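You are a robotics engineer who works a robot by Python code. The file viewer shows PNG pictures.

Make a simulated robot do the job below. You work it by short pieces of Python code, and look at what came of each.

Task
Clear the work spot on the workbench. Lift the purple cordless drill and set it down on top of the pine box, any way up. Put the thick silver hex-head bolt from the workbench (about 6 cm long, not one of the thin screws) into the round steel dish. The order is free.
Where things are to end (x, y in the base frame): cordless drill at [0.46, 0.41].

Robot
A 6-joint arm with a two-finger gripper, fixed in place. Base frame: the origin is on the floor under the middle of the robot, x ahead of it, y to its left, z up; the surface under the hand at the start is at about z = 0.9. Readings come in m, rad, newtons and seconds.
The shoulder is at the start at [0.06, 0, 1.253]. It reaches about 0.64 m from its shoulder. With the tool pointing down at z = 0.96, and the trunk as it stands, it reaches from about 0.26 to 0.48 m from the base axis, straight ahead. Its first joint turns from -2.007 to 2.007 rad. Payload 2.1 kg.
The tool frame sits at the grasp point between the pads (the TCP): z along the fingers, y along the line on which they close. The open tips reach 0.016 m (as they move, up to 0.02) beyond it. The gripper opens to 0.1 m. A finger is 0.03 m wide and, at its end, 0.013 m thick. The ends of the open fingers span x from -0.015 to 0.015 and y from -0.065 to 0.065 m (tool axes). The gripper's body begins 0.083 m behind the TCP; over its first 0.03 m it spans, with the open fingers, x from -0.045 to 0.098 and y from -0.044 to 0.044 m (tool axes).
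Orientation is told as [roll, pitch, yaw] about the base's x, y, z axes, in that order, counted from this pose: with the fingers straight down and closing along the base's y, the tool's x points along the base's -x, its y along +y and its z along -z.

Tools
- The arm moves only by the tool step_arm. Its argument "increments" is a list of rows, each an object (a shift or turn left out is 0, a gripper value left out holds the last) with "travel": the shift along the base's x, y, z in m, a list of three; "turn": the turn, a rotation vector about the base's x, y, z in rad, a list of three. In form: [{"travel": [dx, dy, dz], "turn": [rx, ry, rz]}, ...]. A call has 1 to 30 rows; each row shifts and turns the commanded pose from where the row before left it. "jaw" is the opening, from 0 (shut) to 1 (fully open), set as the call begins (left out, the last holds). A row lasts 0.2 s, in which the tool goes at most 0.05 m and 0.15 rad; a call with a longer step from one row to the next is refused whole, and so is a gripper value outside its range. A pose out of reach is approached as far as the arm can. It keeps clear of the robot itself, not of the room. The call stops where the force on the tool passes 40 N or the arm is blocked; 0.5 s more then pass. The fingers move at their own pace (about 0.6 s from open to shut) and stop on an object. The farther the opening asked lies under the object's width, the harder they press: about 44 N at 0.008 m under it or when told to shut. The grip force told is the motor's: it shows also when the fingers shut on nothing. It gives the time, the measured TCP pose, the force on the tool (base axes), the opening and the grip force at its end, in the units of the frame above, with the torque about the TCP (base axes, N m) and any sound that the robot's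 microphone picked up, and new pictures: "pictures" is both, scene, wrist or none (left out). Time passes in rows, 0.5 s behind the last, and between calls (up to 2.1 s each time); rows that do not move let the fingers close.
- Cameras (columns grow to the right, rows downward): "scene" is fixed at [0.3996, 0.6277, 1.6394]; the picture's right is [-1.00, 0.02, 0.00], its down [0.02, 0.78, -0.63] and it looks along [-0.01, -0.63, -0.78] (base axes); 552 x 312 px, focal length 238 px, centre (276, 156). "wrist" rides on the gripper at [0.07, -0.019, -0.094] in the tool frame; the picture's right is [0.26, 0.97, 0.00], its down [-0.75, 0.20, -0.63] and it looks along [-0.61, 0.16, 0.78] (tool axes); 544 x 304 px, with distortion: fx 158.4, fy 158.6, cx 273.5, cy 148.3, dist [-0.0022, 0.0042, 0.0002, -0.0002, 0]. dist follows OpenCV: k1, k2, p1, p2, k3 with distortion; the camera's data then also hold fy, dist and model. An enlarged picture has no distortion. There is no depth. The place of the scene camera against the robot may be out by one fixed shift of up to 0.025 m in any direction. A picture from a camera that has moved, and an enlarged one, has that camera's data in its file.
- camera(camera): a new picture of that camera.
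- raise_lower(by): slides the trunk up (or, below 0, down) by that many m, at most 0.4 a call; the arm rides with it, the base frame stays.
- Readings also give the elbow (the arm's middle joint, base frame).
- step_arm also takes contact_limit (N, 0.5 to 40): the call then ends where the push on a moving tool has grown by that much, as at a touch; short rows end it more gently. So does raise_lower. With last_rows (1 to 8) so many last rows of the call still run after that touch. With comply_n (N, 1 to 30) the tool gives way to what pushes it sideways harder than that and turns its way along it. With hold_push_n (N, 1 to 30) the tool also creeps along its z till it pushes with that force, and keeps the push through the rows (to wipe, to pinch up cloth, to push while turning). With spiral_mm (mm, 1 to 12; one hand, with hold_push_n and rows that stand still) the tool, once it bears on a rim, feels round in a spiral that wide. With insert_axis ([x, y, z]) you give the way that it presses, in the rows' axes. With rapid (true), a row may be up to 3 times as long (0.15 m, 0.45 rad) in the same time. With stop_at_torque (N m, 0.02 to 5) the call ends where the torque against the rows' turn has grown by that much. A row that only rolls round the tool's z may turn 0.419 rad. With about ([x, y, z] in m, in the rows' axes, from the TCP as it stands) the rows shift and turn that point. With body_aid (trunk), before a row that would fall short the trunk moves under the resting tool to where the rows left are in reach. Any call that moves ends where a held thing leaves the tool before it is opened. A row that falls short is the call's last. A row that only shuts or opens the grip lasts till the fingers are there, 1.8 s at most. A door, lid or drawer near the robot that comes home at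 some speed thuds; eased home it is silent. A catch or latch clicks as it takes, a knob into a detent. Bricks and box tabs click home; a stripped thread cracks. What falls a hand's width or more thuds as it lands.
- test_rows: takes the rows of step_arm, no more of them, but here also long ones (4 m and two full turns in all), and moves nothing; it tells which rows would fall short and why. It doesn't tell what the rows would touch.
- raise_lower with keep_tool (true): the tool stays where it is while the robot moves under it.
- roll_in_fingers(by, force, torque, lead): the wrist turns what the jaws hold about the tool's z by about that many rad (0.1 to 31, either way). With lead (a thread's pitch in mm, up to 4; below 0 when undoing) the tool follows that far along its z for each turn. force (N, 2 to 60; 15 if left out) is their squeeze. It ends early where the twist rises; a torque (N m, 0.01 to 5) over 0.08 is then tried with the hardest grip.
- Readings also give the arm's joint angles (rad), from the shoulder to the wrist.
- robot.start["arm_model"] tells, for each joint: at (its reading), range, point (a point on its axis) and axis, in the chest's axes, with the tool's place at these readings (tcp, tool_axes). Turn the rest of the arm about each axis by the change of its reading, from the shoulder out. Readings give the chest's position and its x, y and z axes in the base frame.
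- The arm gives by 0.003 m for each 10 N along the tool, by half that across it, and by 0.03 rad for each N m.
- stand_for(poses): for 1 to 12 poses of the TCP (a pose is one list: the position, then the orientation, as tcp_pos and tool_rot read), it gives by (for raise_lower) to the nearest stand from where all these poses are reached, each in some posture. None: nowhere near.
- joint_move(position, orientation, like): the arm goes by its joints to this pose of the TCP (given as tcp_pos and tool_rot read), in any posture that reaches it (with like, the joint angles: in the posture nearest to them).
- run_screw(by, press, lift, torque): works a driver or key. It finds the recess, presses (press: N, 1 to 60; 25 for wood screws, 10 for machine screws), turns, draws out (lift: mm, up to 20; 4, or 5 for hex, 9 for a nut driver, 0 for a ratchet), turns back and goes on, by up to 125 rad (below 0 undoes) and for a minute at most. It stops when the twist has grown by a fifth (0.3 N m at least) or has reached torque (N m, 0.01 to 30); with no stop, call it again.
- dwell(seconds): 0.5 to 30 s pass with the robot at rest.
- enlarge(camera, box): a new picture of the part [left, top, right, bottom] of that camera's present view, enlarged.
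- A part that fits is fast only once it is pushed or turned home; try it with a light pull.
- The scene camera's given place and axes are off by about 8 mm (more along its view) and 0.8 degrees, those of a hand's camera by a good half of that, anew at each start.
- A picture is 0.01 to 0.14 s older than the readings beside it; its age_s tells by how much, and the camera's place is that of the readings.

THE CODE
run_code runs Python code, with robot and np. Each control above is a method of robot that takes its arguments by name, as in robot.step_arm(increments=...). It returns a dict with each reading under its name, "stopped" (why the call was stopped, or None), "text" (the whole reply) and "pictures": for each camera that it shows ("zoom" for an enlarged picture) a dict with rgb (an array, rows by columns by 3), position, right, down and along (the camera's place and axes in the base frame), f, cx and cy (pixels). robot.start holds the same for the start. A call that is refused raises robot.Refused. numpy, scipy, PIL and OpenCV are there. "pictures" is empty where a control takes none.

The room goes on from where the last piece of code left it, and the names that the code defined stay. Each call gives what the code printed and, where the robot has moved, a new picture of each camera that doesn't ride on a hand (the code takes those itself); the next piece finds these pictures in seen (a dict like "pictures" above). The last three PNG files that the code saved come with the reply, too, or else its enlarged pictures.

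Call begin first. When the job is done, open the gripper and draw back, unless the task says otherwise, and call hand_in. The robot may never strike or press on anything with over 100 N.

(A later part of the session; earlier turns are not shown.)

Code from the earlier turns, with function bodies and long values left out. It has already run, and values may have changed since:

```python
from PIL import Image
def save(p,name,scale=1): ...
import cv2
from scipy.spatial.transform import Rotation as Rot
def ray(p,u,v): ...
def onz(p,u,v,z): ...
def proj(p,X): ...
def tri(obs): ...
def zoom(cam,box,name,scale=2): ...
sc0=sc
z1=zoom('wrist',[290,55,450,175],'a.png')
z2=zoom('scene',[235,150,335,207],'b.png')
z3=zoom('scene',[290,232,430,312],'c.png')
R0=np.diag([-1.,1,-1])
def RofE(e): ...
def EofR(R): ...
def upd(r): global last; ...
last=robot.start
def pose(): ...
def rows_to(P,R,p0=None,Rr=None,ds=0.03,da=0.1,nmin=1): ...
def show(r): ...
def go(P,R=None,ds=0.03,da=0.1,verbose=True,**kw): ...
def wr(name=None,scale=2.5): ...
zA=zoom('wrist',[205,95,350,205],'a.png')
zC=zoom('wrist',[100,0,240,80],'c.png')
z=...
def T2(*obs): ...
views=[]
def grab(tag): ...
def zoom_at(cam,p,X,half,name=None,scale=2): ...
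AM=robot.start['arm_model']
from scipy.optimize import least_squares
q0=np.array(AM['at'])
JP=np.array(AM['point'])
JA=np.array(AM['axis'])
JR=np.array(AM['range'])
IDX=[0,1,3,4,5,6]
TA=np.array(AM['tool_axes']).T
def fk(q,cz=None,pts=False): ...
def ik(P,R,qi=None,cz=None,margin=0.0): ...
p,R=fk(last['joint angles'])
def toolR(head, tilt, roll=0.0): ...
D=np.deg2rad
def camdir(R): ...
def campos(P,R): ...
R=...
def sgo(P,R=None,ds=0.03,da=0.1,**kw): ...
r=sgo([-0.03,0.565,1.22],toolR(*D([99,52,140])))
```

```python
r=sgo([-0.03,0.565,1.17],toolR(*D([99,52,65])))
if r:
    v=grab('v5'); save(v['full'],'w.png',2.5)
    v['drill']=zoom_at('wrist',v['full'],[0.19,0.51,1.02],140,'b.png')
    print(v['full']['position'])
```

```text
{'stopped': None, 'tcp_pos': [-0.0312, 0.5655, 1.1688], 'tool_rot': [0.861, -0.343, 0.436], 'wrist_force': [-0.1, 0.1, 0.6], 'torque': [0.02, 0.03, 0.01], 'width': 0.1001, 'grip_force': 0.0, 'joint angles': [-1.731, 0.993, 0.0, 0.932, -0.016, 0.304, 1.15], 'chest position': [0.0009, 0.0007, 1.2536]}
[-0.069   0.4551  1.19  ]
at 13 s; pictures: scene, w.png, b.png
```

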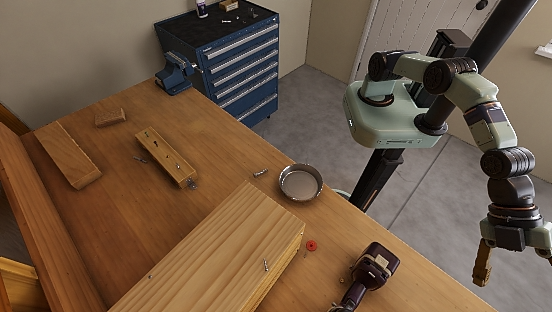

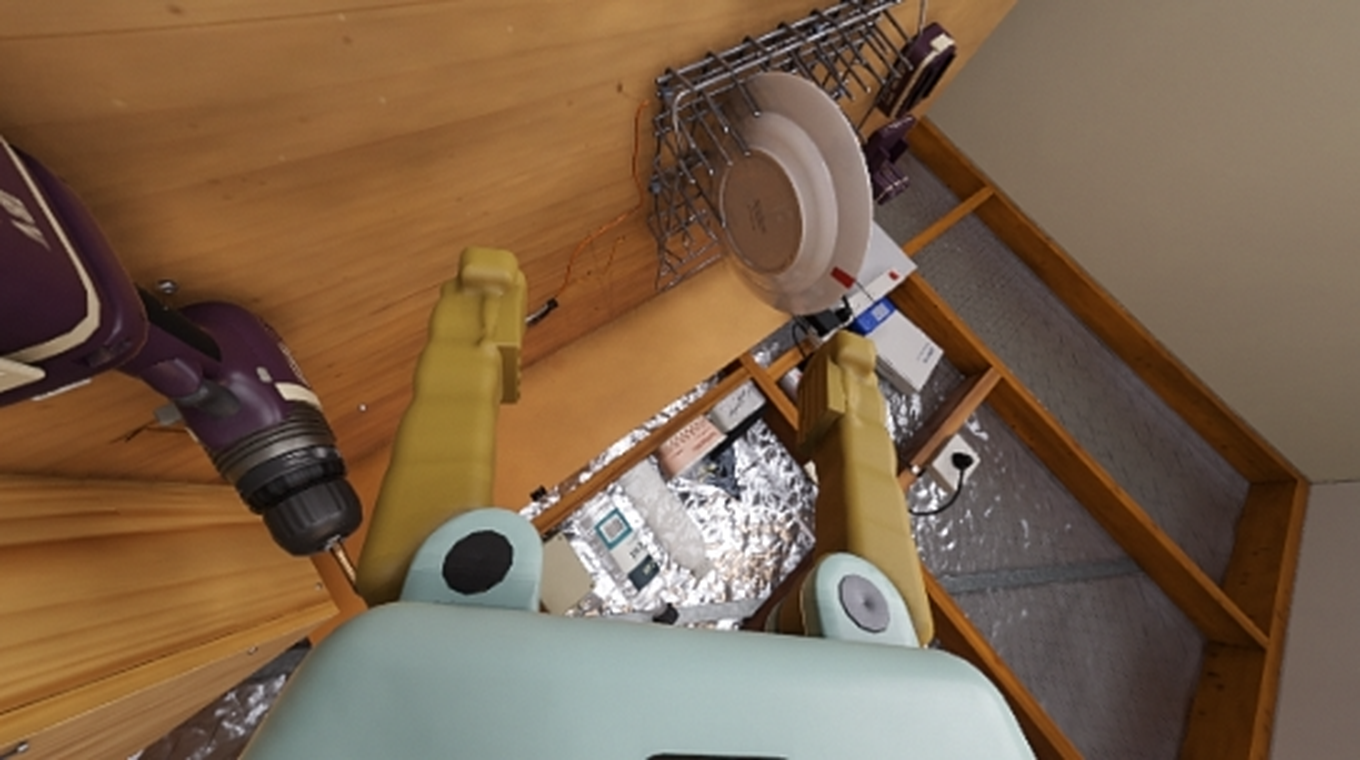

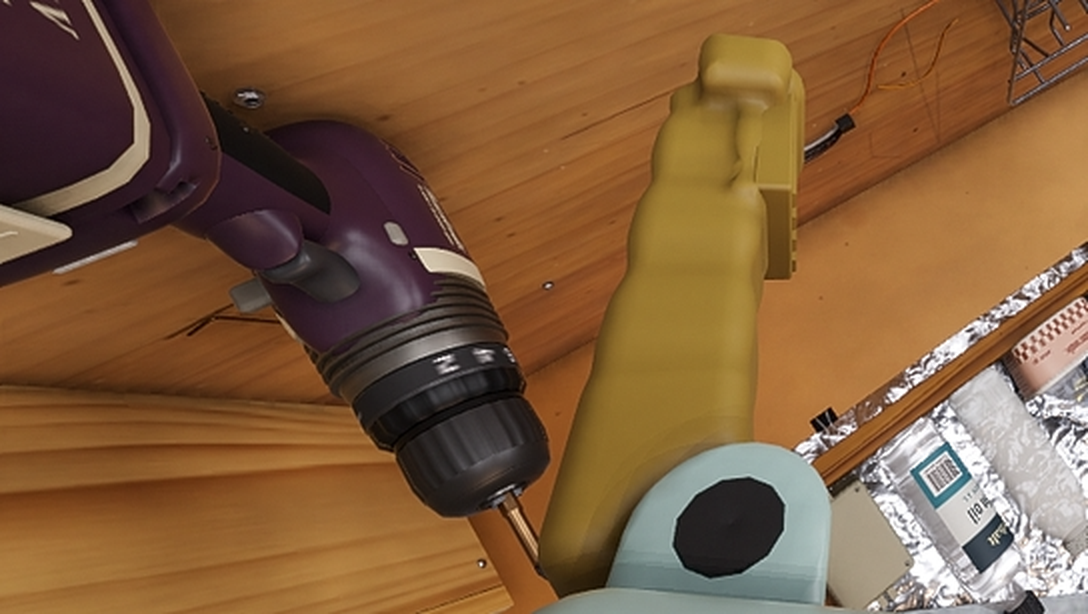

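```python
CP=np.array([0.07,-0.019,-0.094]); 
Rw=pose()[1]; f_=views[-1]['full']
CR=Rw.T@np.array([f_['right'],f_['down'],f_['along']]).T; CP=Rw.T@(f_['position']-pose()[0]); print(CR,CP)
def camof(P,R):
    C=R@CR; return dict(position=P+R@CP,right=C[:,0],down=C[:,1],along=C[:,2],f=158.4,fy=158.6,cx=273.5,cy=148.3)
def findview(X,cpos,uv=(265,110),zmin=1.2,n=12,cz=None):
    best=[]
    rng=np.random.default_rng(0)
    lo=JR[IDX,0]+0.15;hi=JR[IDX,1]-0.15; lo[2]=0.3; lo[3]=-1.3; hi[3]=1.3; lo[4]=0.2
    for k in range(n):
        def f(x):
            q=np.zeros(7);q[IDX]=x;p,R=fk(q,cz);c=camof(p,R)
            d=np.array(X)-c['position'];d/=np.linalg.norm(d)
            return np.r_[(c['position']-cpos),0.5*(d-ray(c,*uv)[1]),5*min(0,p[2]-zmin),0.005*x[3]]
        s=least_squares(f,rng.uniform(lo,hi),bounds=(lo,hi)); best.append((s.cost,s.x))
    best.sort(key=lambda a:a[0]); q=np.zeros(7);q[IDX]=best[0][1];p,R=fk(q,cz)
    print('q',q,'tcp',p,'z',R[:,2],'cam',camof(p,R)['position'],proj(camof(p,R),X)); return q,p,R
Xd=[0.19,0.51,1.0]
Va=findview(Xd,np.array([-0.05,0.56,1.15]),zmin=1.12)
Vb=findview(Xd,np.array([0.19,0.51,1.33]),zmin=1.24)
Vc=findview(Xd,np.array([0.40,0.40,1.27]),zmin=1.2)
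```

```text
[[ 0.2571 -0.7504 -0.609 ]
 [ 0.9664  0.1991  0.1626]
 [-0.0008 -0.6303  0.7764]] [ 0.069  -0.019  -0.0945]
q [-1.8048  1.3513  0.      0.3    -0.6844  1.254   2.852 ] tcp [0.0788 0.4963 1.1188] z [ 0.526   0.3839 -0.7589] cam [-0.0243  0.5056  1.1766] [262.7677 112.3635]
q [-1.3421  0.9945  0.      0.3    -0.0696  1.3491 -2.852 ] tcp [0.1869 0.4742 1.2387] z [ 0.1742  0.4494 -0.8762] cam [0.185  0.4929 1.3558] [264.8833 110.8906]
q [-0.7599  1.1363  0.      0.3     0.5749  1.4142 -2.727 ] tcp [0.3168 0.4061 1.1991] z [-0.1775  0.5725 -0.8005] cam [0.3936 0.3887 1.2877] [266.157 110.283]
at 13 s; pictures: none, as the robot has not moved
```

```python
def jrows(q1,qs=None,ds=0.03,da=0.1,dq=0.12):
    qs=np.array(last['joint angles']) if qs is None else qs
    N=200; Ps=[fk(qs+(q1-qs)*s) for s in np.linspace(0,1,N+1)]
    L=sum(np.linalg.norm(Ps[i+1][0]-Ps[i][0]) for i in range(N))
    A=sum(Rot.from_matrix(Ps[i+1][1]@Ps[i][1].T).magnitude() for i in range(N))
    n=int(max(1,np.ceil(L/ds),np.ceil(A/da),np.ceil(np.abs(q1-qs).max()/dq)))
    p,R=pose();rows=[];path=[]
    for k in range(1,n+1):
        p1,R1=fk(qs+(q1-qs)*k/n)
        rows.append(dict(travel=(p1-p).tolist(),turn=Rot.from_matrix(R1@R.T).as_rotvec().tolist())); p,R=p1,R1; path.append(p1)
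    return rows,np.array(path)
def jgo(q1,zmin=None,**kw):
    rows,path=jrows(np.array(q1,float),**kw)
    if zmin is not None and path[:,2].min()<zmin: print('too low',path[:,2].min()); return None
    for i in range(0,len(rows),30):
        t=robot.test_rows(increments=rows[i:i+30])['text']
        if 'every row' not in t: print('NOT MOVED',t); return None
        r=upd(robot.step_arm(increments=rows[i:i+30]))
        if r['stopped']: break
    show(r); return r
r=jgo([-1.65,0.7,0,0.65,0,1.15,0.3],zmin=1.16)
if r: r=jgo([-1.342,0.95,0,0.33,-0.07,1.35,-2.85],zmin=1.23)
if r:
    v=grab('v6'); save(v['full'],'w.png',2.5)
    v['drill']=zoom_at('wrist',v['full'],[0.19,0.51,1.02],110,'a.png')
    r=jgo([-0.76,1.09,0,0.33,0.575,1.414,-2.727],zmin=1.2)
if r:
    v=grab('v7')
    v['drill']=zoom_at('wrist',v['full'],[0.19,0.51,1.02],110,'b.png')
```

```text
{'stopped': None, 'tcp_pos': [0.023, 0.4845, 1.3006], 'tool_rot': [0.212, -0.608, 1.285], 'wrist_force': [0.1, -0.5, -0.1], 'torque': [0.01, 0.02, 0.01], 'width': 0.1001, 'grip_force': 0.1, 'joint angles': [-1.646, 0.716, 0.0, 0.609, 0.0, 1.176, 0.295], 'chest position': [0.001, 0.0002, 1.2536]}
{'stopped': None, 'tcp_pos': [0.1867, 0.4718, 1.2509], 'tool_rot': [-0.083, 0.509, -2.118], 'wrist_force': [-0.3, 0.3, 0.5], 'torque': [0.02, -0.01, 0.03], 'width': 0.1001, 'grip_force': 0.0, 'joint angles': [-1.34, 0.951, 0.0, 0.328, -0.073, 1.353, -2.85], 'chest position': [0.0012, 0.0007, 1.2536]}
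{'stopped': None, 'tcp_pos': [0.315, 0.4061, 1.2136], 'tool_rot': [-0.652, 0.037, -2.813], 'wrist_force': [-0.2, 0.0, -0.1], 'torque': [-0.02, 0.0, 0.01], 'width': 0.1001, 'grip_force': 0.0, 'joint angles': [-0.756, 1.052, 0.0, 0.407, 0.585, 1.379, -2.752], 'chest position': [-0.0009, 0.0006, 1.254]}
at 24 s; pictures: scene, w.png, a.png, b.png
```

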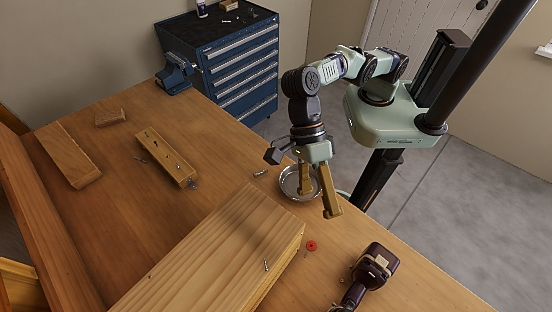

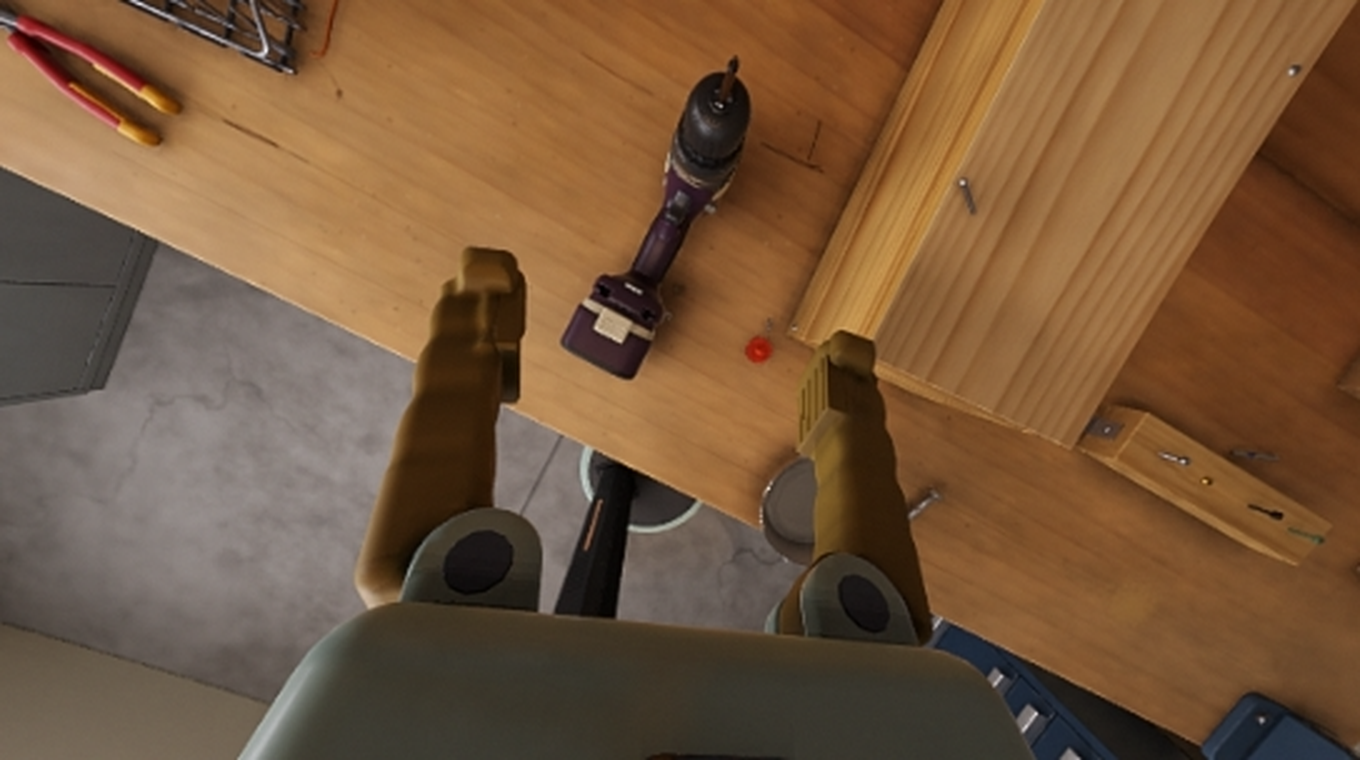

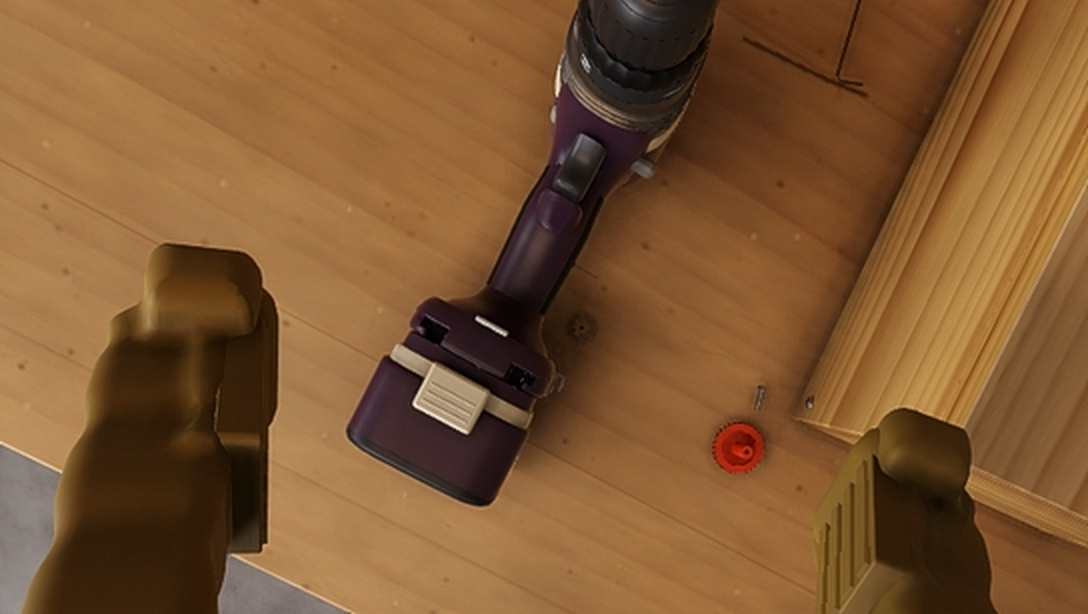

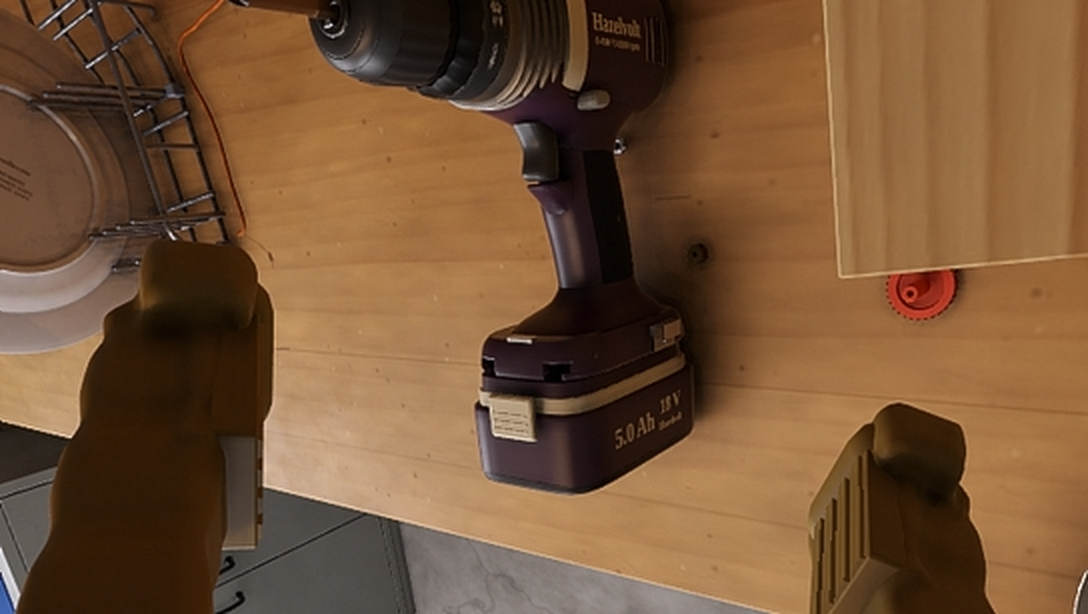

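```python
views[-1]['drill2']=zoom('wrist',[140,10,400,170],'a.png')
zh=zoom('scene',[240,50,400,230],'b.png',3)
# scene tiles
sct=[robot.enlarge(camera='scene',box=b)['pictures']['zoom'] for b in [[100,100,300,213],[200,140,400,253],[260,200,460,312],[100,200,300,312]]]
save(views[-1]['full'],'w.png',2.5)
```

```text
at 24 s; pictures: a.png, b.png, w.png
```

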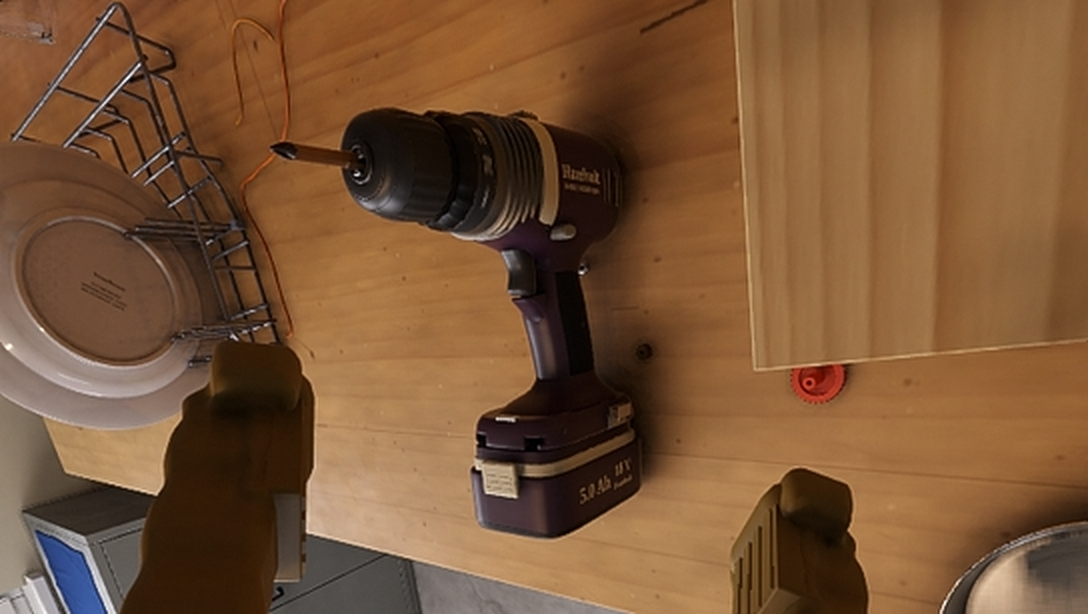

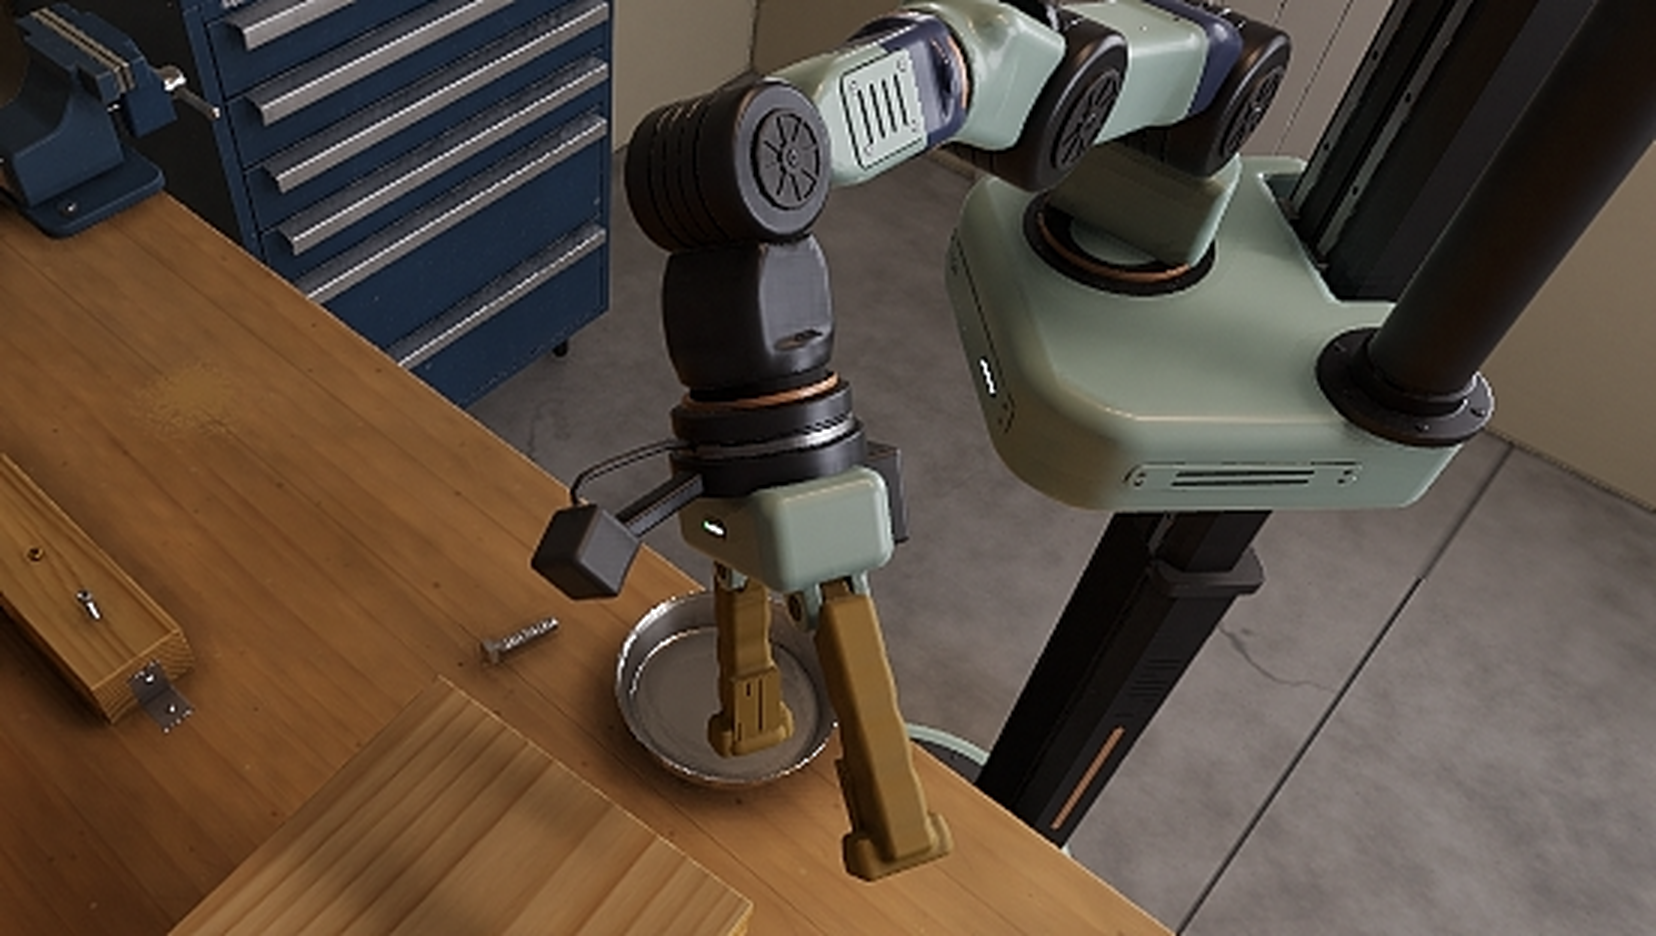

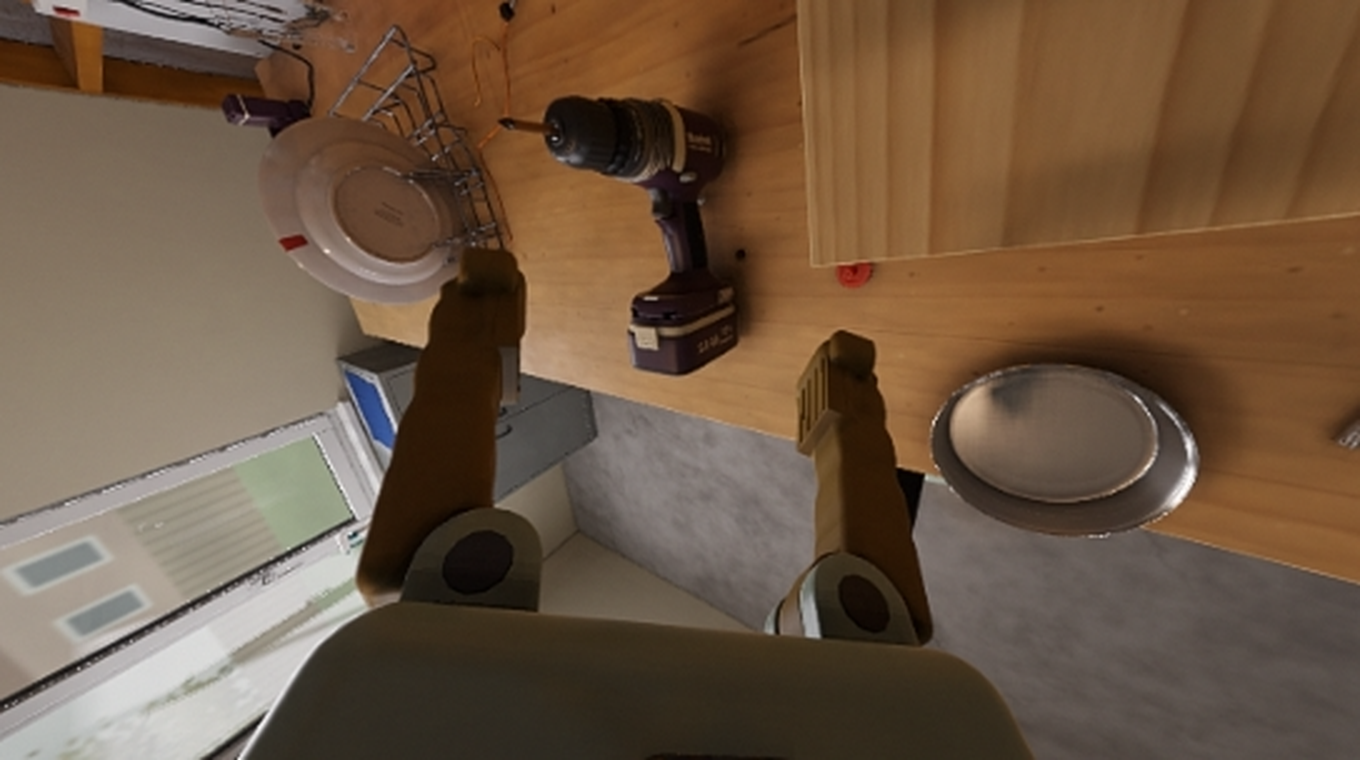

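```python
V={v['tag']:v for v in views}
IM=dict(z1=z1,zA=zA,v2=V['v2']['drill'],v3=V['v3']['drill'],v4=V['v4']['drill'],v5=V['v5']['drill'],v6=V['v6']['drill'],v7=V['v7']['drill'],v7b=V['v7']['drill2'],z3=z3,z2=z2,zC=zC)
SCN={'z3','z2'}
OBS={
'b1':dict(z1=(450,213),zA=(579,187),v2=(567,222),v3=(461,179),v6=(469,434),v7=(534,441),z3=(697,173)),
'b2':dict(z1=(504,189),zA=(625,205),v2=(621,233),v3=(564,172),v6=(413,405),v7=(493,436),z3=(776,236)),
'b3':dict(z1=(512,224),zA=(607,238),v2=(609,270),v3=(592,235),v6=(434,363),v7=(489,396),z3=(742,290)),
'b4':dict(z1=(459,249),zA=(561,219),v2=(555,261),v3=(496,245),v6=(489,392),v7=(532,398),z3=(663,228)),
'led':dict(z1=(485,265),zA=(558,248),v2=(568,292),v3=(572,277),v4=(516,297),v5=(95,257),v6=(491,326),v7=(520,340),v7b=(506,418),z3=(643,334)),
'tip':dict(z1=(632,566),zA=(446,563),v7b=(271,149)),
'L1':dict(z1=(349,115),zA=(580,42),v2=(555,71)),
'L2':dict(z1=(434,68),zA=(650,72),v2=(641,91)),
'L3':dict(z1=(492,108),zA=(669,146),v2=(657,159),v3=(555,21)),
'L4':dict(z1=(395,158),zA=(592,111),v2=(558,139),v3=(346,23)),
'sscrew':dict(z1=(519,528),zA=(364,467),v2=(463,538),v4=(777,146),v5=(547,286)),
'junc':dict(zA=(298,319),v2=(362,406),v3=(503,475),v5=(216,317),v6=(838,77)),
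'pend':dict(zA=(296,365),v2=(370,451),v3=(563,520)),
'sgear':dict(zA=(482,154),v2=(492,208),v6=(581,327),v7=(698,254),v7b=(644,351),z3=(408,377)),
'stem':dict(z1=(203,326),zA=(313,72),v2=(301,163),v3=(13,166),v6=(747,452),v7=(911,293),v7b=(811,382),z3=(179,88)),
'nut':dict(v4=(541,188),v5=(249,98),v7=(620,147),v7b=(583,269)),
'bs_lo':dict(z1=(204,377),v2=(265,212),v3=(52,271),v6=(809,402),z3=(66,142)),
'bs_hi':dict(z1=(234,486),zA=(204,231),v2=(205,344),v3=(10,546),z3=(96,14)),
'btip':dict(z2=(362,215),zC=(307,148)),
'bhead':dict(z2=(218,280),zC=(258,305)),
}
def corr(p,x,scene=False):
    C=np.array([p['right'],p['down'],p['along']]).T
    U,_,Vt=np.linalg.svd(C);C=U@Vt
    C2=C@Rot.from_rotvec(x[3:6]).as_matrix()
    q=dict(p);q['position']=np.array(p['position'])+C@x[:3];q['right'],q['down'],q['along']=C2.T
    return q
names=list(OBS)
X0=np.array([tri([(IM[k],u/2,v/2) for k,(u,v) in OBS[n].items()])[0] for n in names])
def res(x):
    cs={k:corr(IM[k],x[6:12] if k in SCN else x[:6]) for k in IM}
    X=x[12:].reshape(-1,3);r=[]
    for i,n in enumerate(names):
        for k,(u,v) in OBS[n].items(): r+=list((proj(cs[k],X[i])-np.array([u,v])/2)/1.0)
    return np.r_[r,x[:3]/0.005,x[3:6]/0.01,x[6:9]/0.015,x[9:12]/0.015]
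s=least_squares(res,np.r_[np.zeros(12),X0.ravel()],loss='soft_l1',x_scale=0.01)
print('rms before',np.sqrt(np.mean(res(np.r_[np.zeros(12),X0.ravel()])[:-12]**2)),'after',np.sqrt(np.mean(s.fun[:-12]**2)))
XW,XS=s.x[:6],s.x[6:12];print(XW,XS)
PT={n:s.x[12:].reshape(-1,3)[i] for i,n in enumerate(names)}
j=0
for n in names:
    m=len(OBS[n]); print(n,PT[n],np.round(np.linalg.norm(s.fun[j:j+2*m].reshape(-1,2),axis=1),1)); j+=2*m
```

```text
rms before 6.2961368001672335 after 0.6879545472787264
[ 0.0034  0.001  -0.01   -0.      0.0035  0.0066] [-0.0008  0.0057  0.0009 -0.0151  0.     -0.0007]
b1 [0.1461 0.4665 1.0295] [0.5 1.2 1.  0.4 1.1 0.9 0.4]
b2 [0.127  0.4855 1.0297] [0.5 2.1 0.6 0.4 1.  0.8 0.2]
b3 [0.1422 0.5007 1.0305] [0.1 1.8 0.5 0.7 0.4 0.9 0.4]
b4 [0.1616 0.4822 1.0301] [0.5 1.5 1.5 0.8 0.7 1.2 1. ]
led [0.1702 0.5092 1.0169] [0.3 1.3 1.4 1.  1.  1.8 1.  0.6 0.1 0.5]
tip [0.2659 0.6049 1.1387] [0.5 0.5 0.8]
L1 [0.1311 0.4325 0.9311] [0.7 0.9 0.9]
L2 [0.0969 0.4734 0.9178] [0.5 3.8 0.6]
L3 [0.0976 0.4726 1.0028] [0.3 1.2 0.7 0.2]
L4 [0.1324 0.4368 1.0046] [0.7 2.5 1.8 0.5]
sscrew [0.4212 0.7666 0.9009] [0.4 0.6 1.  0.6 0.9]
junc [0.3998 0.5947 0.8979] [0.8 0.6 0.3 0.9 1.6]
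pend [0.422  0.6357 0.9017] [1.2 0.8 0.3]
sgear [0.2154 0.4993 0.9024] [0.7 0.9 1.3 0.5 0.2 0.3]
stem [0.2884 0.4031 0.923 ] [1.3 0.8 1.8 1.1 0.1 1.5 1.3 0.6]
nut [0.2237 0.5751 0.901 ] [1.  0.2 0.5 0.3]
bs_lo [0.3327 0.4203 0.9187] [0.5 0.4 0.4 0.4 0.3]
bs_hi [0.3325 0.4198 1.0499] [0.4 1.2 0.8 0.2 0. ]
btip [0.4218 0.12   0.9014] [0.3 0.2]
bhead [0.4696 0.1493 0.9063] [0.2 0.2]
at 24 s; pictures: none, as the robot has not moved
```

```python
def cw(p): return corr(p,XW)
def cs_(p): return corr(p,XS)
O=np.array([0.1702,0.5092,0.9]); A_=np.array([1,1,0])/2**.5; N_=np.array([-1,1,0])/2**.5; Z_=np.array([0,0,1.])
def projN(p,X):
    q=X-np.array(p['position']); a=q@np.array(p['along'])
    return np.stack([p['cx']+p['f']*(q@np.array(p['right']))/a, p['cy']+p.get('fy',p['f'])*(q@np.array(p['down']))/a],-1)
def rect(p,O,e1,e2,r1,r2,res=0.0003,grid=0.02):
    a=np.arange(r1[0],r1[1],res);b=np.arange(r2[1],r2[0],-res)
    X=O+a[None,:,None]*e1+b[:,None,None]*e2
    uv=projN(p,X).astype(np.float32)-0.5
    im=cv2.remap(np.asarray(p['rgb']).astype(np.uint8),uv[...,0],uv[...,1],cv2.INTER_CUBIC)
    im=(255*(im/255.)**0.7).astype(np.uint8)
    if grid:
        ov=im.copy()
        for g in np.arange(np.ceil(r1[0]/grid)*grid,r1[1],grid):
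            x=int((g-r1[0])/res);cv2.line(ov,(x,0),(x,im.shape[0]),(0,255,255),1);cv2.putText(im,'%d'%round(g*1000),(x+2,12),0,0.4,(255,255,255),1);cv2.putText(ov,'%d'%round(g*1000),(x+2,12),0,0.4,(255,255,255),1)
        for g in np.arange(np.ceil(r2[0]/grid)*grid,r2[1],grid):
            y=int((r2[1]-g)/res);cv2.line(ov,(0,y),(im.shape[1],y),(0,255,255),1);cv2.putText(im,'%d'%round(g*1000),(2,y-2),0,0.4,(255,255,255),1);cv2.putText(ov,'%d'%round(g*1000),(2,y-2),0,0.4,(255,255,255),1)
        im=cv2.addWeighted(im,0.7,ov,0.3,0)
    return im
Image.fromarray(rect(cw(IM['v7b']),O,A_,Z_,(-0.1,0.2),(-0.02,0.26))).save('a.png')
Image.fromarray(rect(cw(IM['v4']),O,A_,Z_,(-0.1,0.2),(-0.02,0.26))).save('b.png')
Image.fromarray(rect(cw(IM['v6']),O+Z_*0.065,A_,N_,(-0.12,0.2),(-0.1,0.1))).save('c.png')
for k in ['v7b','v4','v6']:
    c=cw(IM[k])['position']-O; print(k,c@A_,c@N_,c[2])
```

```text
v7b 0.0735616514439838 -0.2528338849304426 0.4087984789424751
v4 -0.18130751293414318 0.1769129981803482 0.42046129623545847
v6 -0.00042367420680246206 -0.02615168829057035 0.47940881780541
at 24 s; pictures: a.png, b.png, c.png
```

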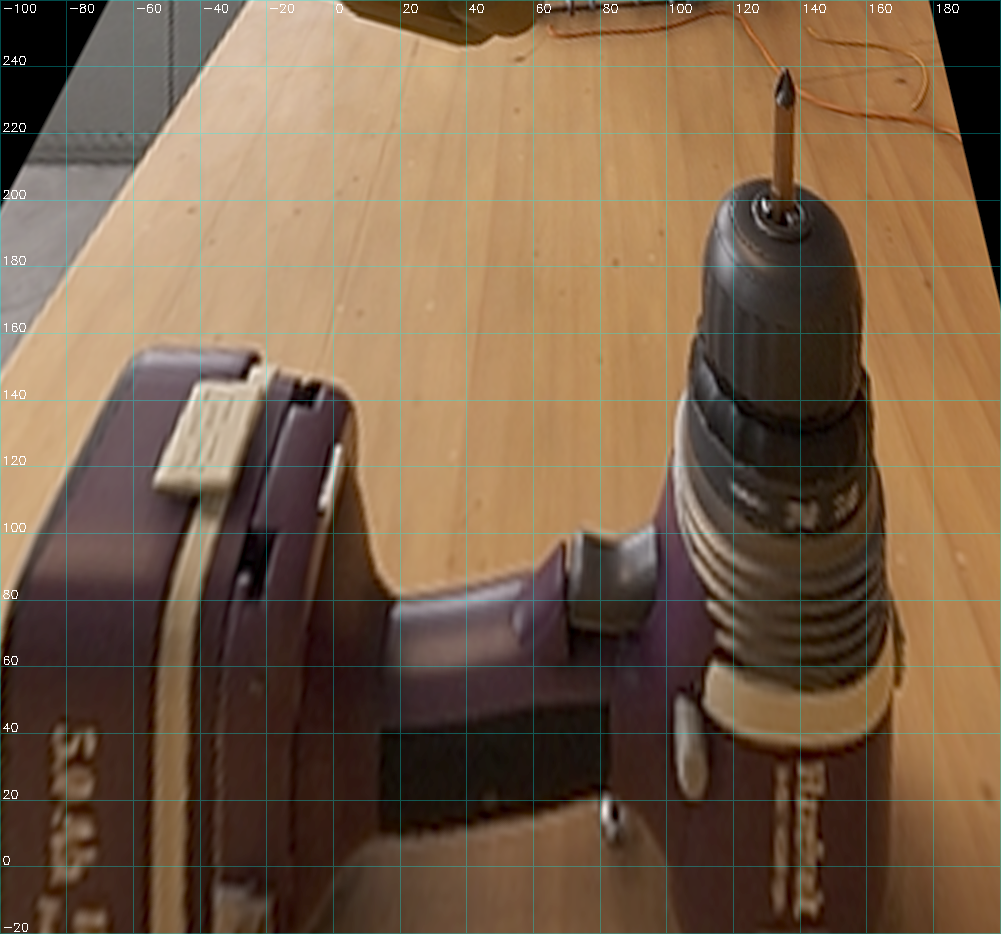

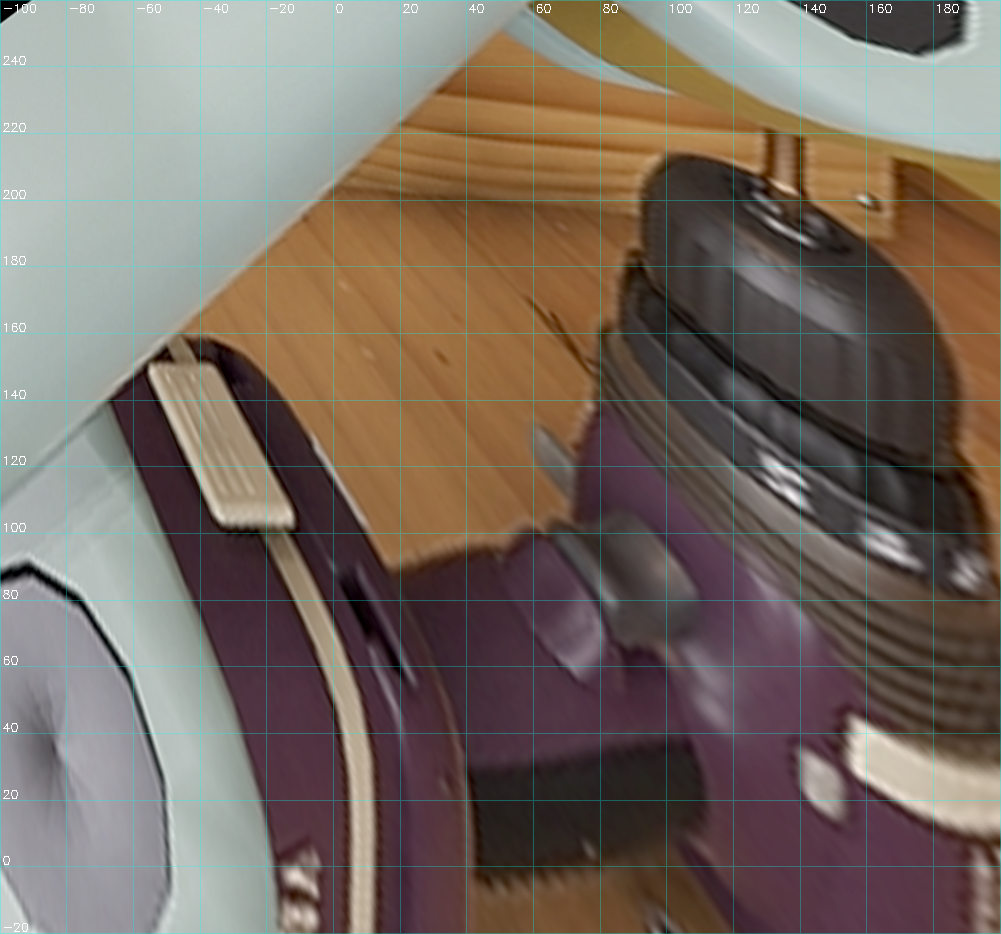

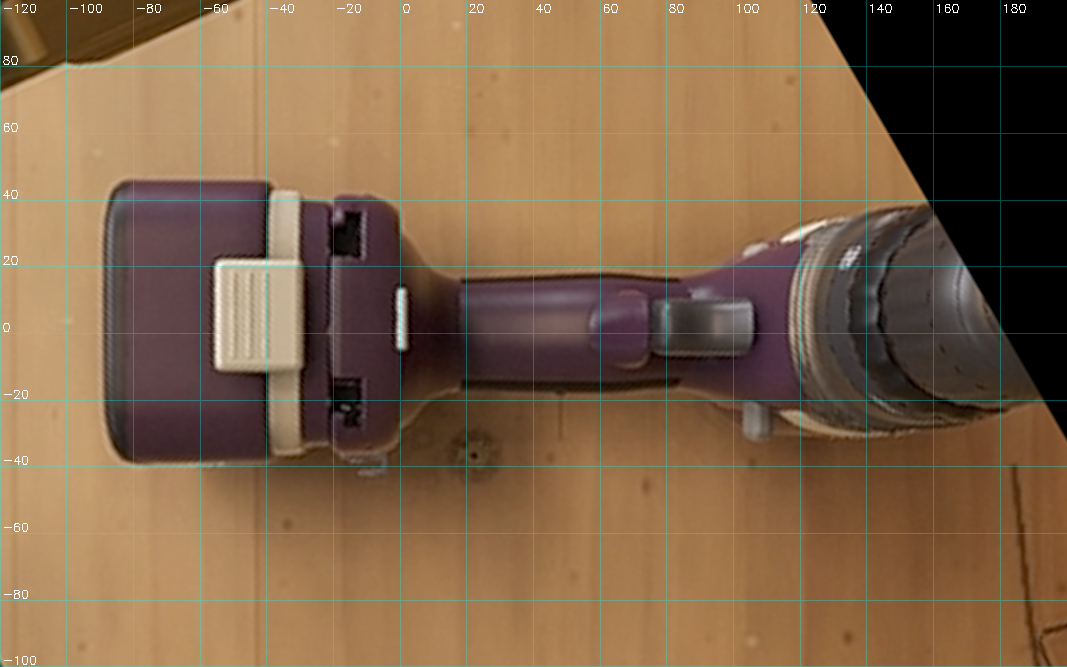

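```python
p,R=pose()
c=cs_(zh); print('cam in tool',R.T@(c['position']-p))
Image.fromarray(rect(c,p,R[:,0],-R[:,2],(-0.1,0.14),(-0.05,0.28),res=0.0004)).save('a.png')
# box and bench edge
w6=cw(V['v6']['full']); w7=cw(V['v7']['full']); s0=cs_(sc0); w1c=cw(V['v1']['full']); w2c=cw(V['v2']['full'])
c1=tri([(cw(IM['v7']),841/2,277/2),(cs_(z),222,153),(cw(z1),236/2,520/2)]) if False else None
print('corner L',tri([(cw(IM['v7']),841/2,277/2),(s0,305.5,223.5)]))
print('corner R',tri([(cs_(z2),118/2,328/2),(w6,1074/2.5,448/2.5),(w1c,313/2.5,290/2.5),(w2c,305/2.5,361/2.5)]))
print('edge',onz(w6,0,165/2.5,0.9),onz(w6,760/2.5,527/2.5,0.9))
Image.fromarray(rect(cs_(sc0),np.array([0,0,1.08]),np.array([1.,0,0]),np.array([0,1.,0]),(0.25,0.75),(0.2,0.7),res=0.0006,grid=0.05)).save('b.png')
Image.fromarray(rect(w6,np.array([0,0,1.08]),np.array([1.,0,0]),np.array([0,1.,0]),(0.25,0.75),(0.2,0.7),res=0.0006,grid=0.05)).save('c.png')
```

```text
cam in tool [ 0.1691 -0.3999 -0.2176]
corner L (array([0.3259, 0.4094, 1.0888]), [0.0006, 0.0006])
corner R (array([0.4774, 0.2842, 1.0895]), [0.001, 0.0019, 0.0012, 0.0004])
edge [-0.4068  0.8042  0.9   ] [0.2318 0.1722 0.9   ]
at 24 s; pictures: a.png, b.png, c.png
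```

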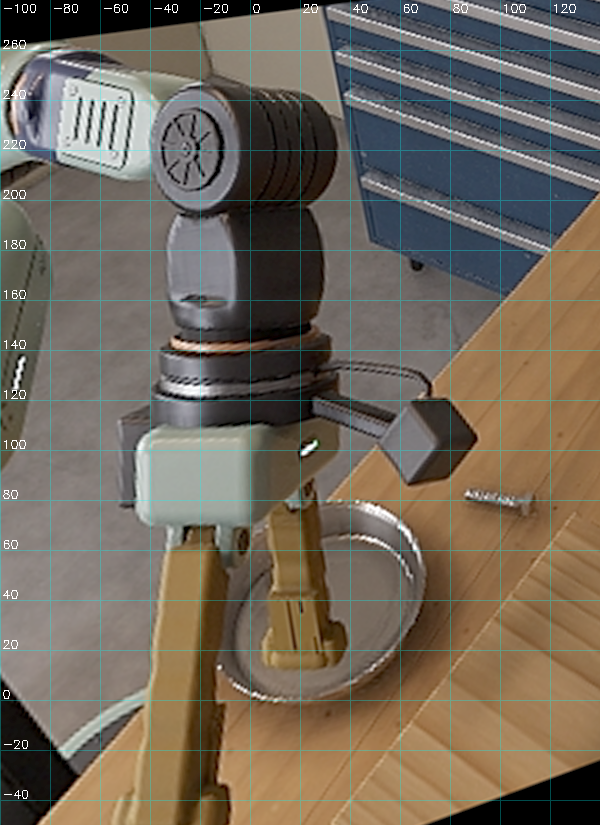

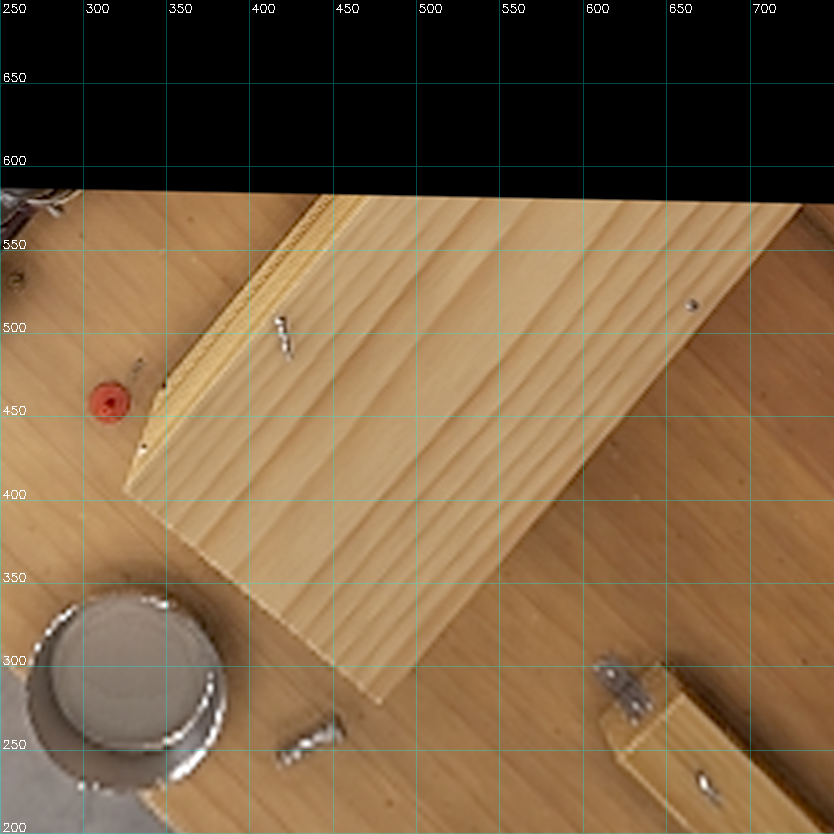

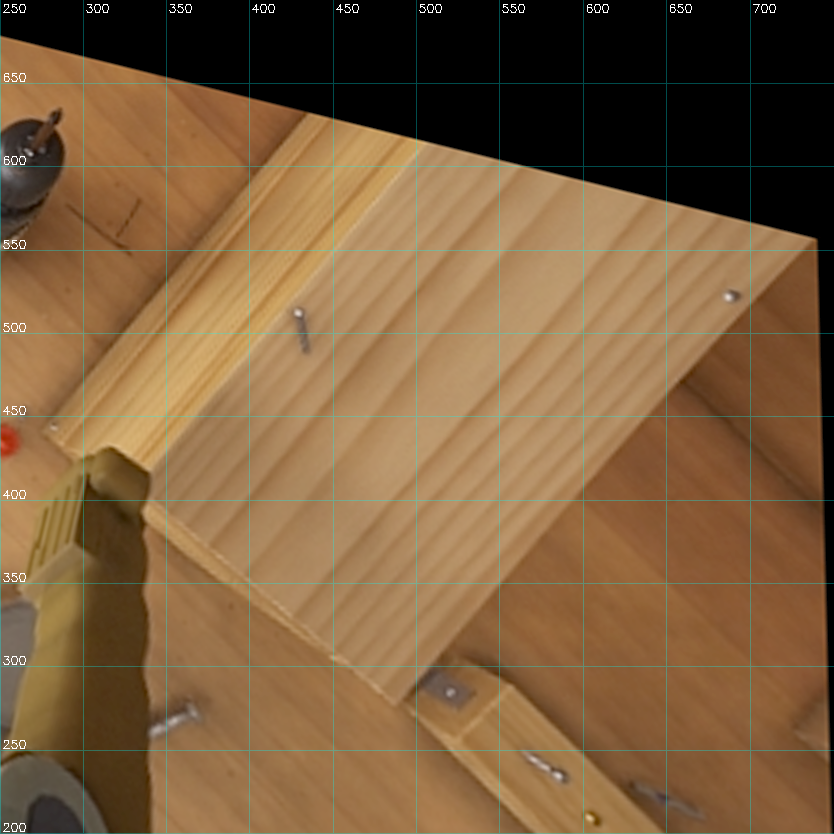

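```python
Pq=np.array([0.36,0.40,1.30])
d=s0['position']-(Pq+np.array([0,0,0.05])); d/=np.linalg.norm(d)
# tool -x toward the scene camera, fingers as far as possible down/out
zt=np.array([0.35,0.6,-0.6]); zt-=d*(zt@d); zt/=np.linalg.norm(zt)
Rq=np.array([-d,np.cross(zt,-d),zt]).T
q,e=ik(Pq,Rq,[-0.9,0.8,0,0.6,0.3,0.8,0]); print(q,e,zt)
if e<1e-3:
    r=jgo(q,zmin=1.2)
    upd(robot.step_arm(increments=[dict(travel=[0,0,0])]*4,jaw=0.4)); show(last)
    p,R=pose(); zh2=zoom_at('scene',s0,p-0.08*R[:,2],150)
    c=cs_(zh2); print('cam in tool',R.T@(c['position']-p))
    Image.fromarray(rect(c,p,R[:,1],-R[:,2],(-0.1,0.1),(-0.04,0.26),res=0.0003,grid=0.01)).save('a.png')
    Image.fromarray(rect(c,p-0.045*R[:,0],R[:,1],-R[:,2],(-0.1,0.1),(-0.04,0.26),res=0.0003,grid=0.01)).save('b.png')
```

```text
[-0.8607  0.4604  0.      1.2651  0.3067  0.5363 -0.6016] 3.373834554328068e-11 [ 0.3877  0.6879 -0.6136]
{'stopped': None, 'tcp_pos': [0.36, 0.3977, 1.299], 'tool_rot': [-0.271, -0.879, 1.403], 'wrist_force': [-0.2, 0.0, 0.9], 'torque': [0.03, -0.02, -0.03], 'width': 0.1001, 'grip_force': 0.2, 'joint angles': [-0.853, 0.456, 0.0, 1.279, 0.318, 0.529, -0.62], 'chest position': [-0.0008, 0.0004, 1.254]}
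{'stopped': None, 'tcp_pos': [0.3604, 0.3976, 1.2992], 'tool_rot': [-0.273, -0.879, 1.403], 'wrist_force': [-0.5, 0.1, -0.7], 'torque': [0.0, 0.03, -0.01], 'width': 0.04, 'grip_force': 0.1, 'joint angles': [-0.853, 0.456, 0.0, 1.276, 0.316, 0.531, -0.62], 'chest position': [-0.0007, 0.0004, 1.254]}
cam in tool [-0.4101 -0.0089 -0.0303]
at 31 s; pictures: scene, a.png, b.png
```

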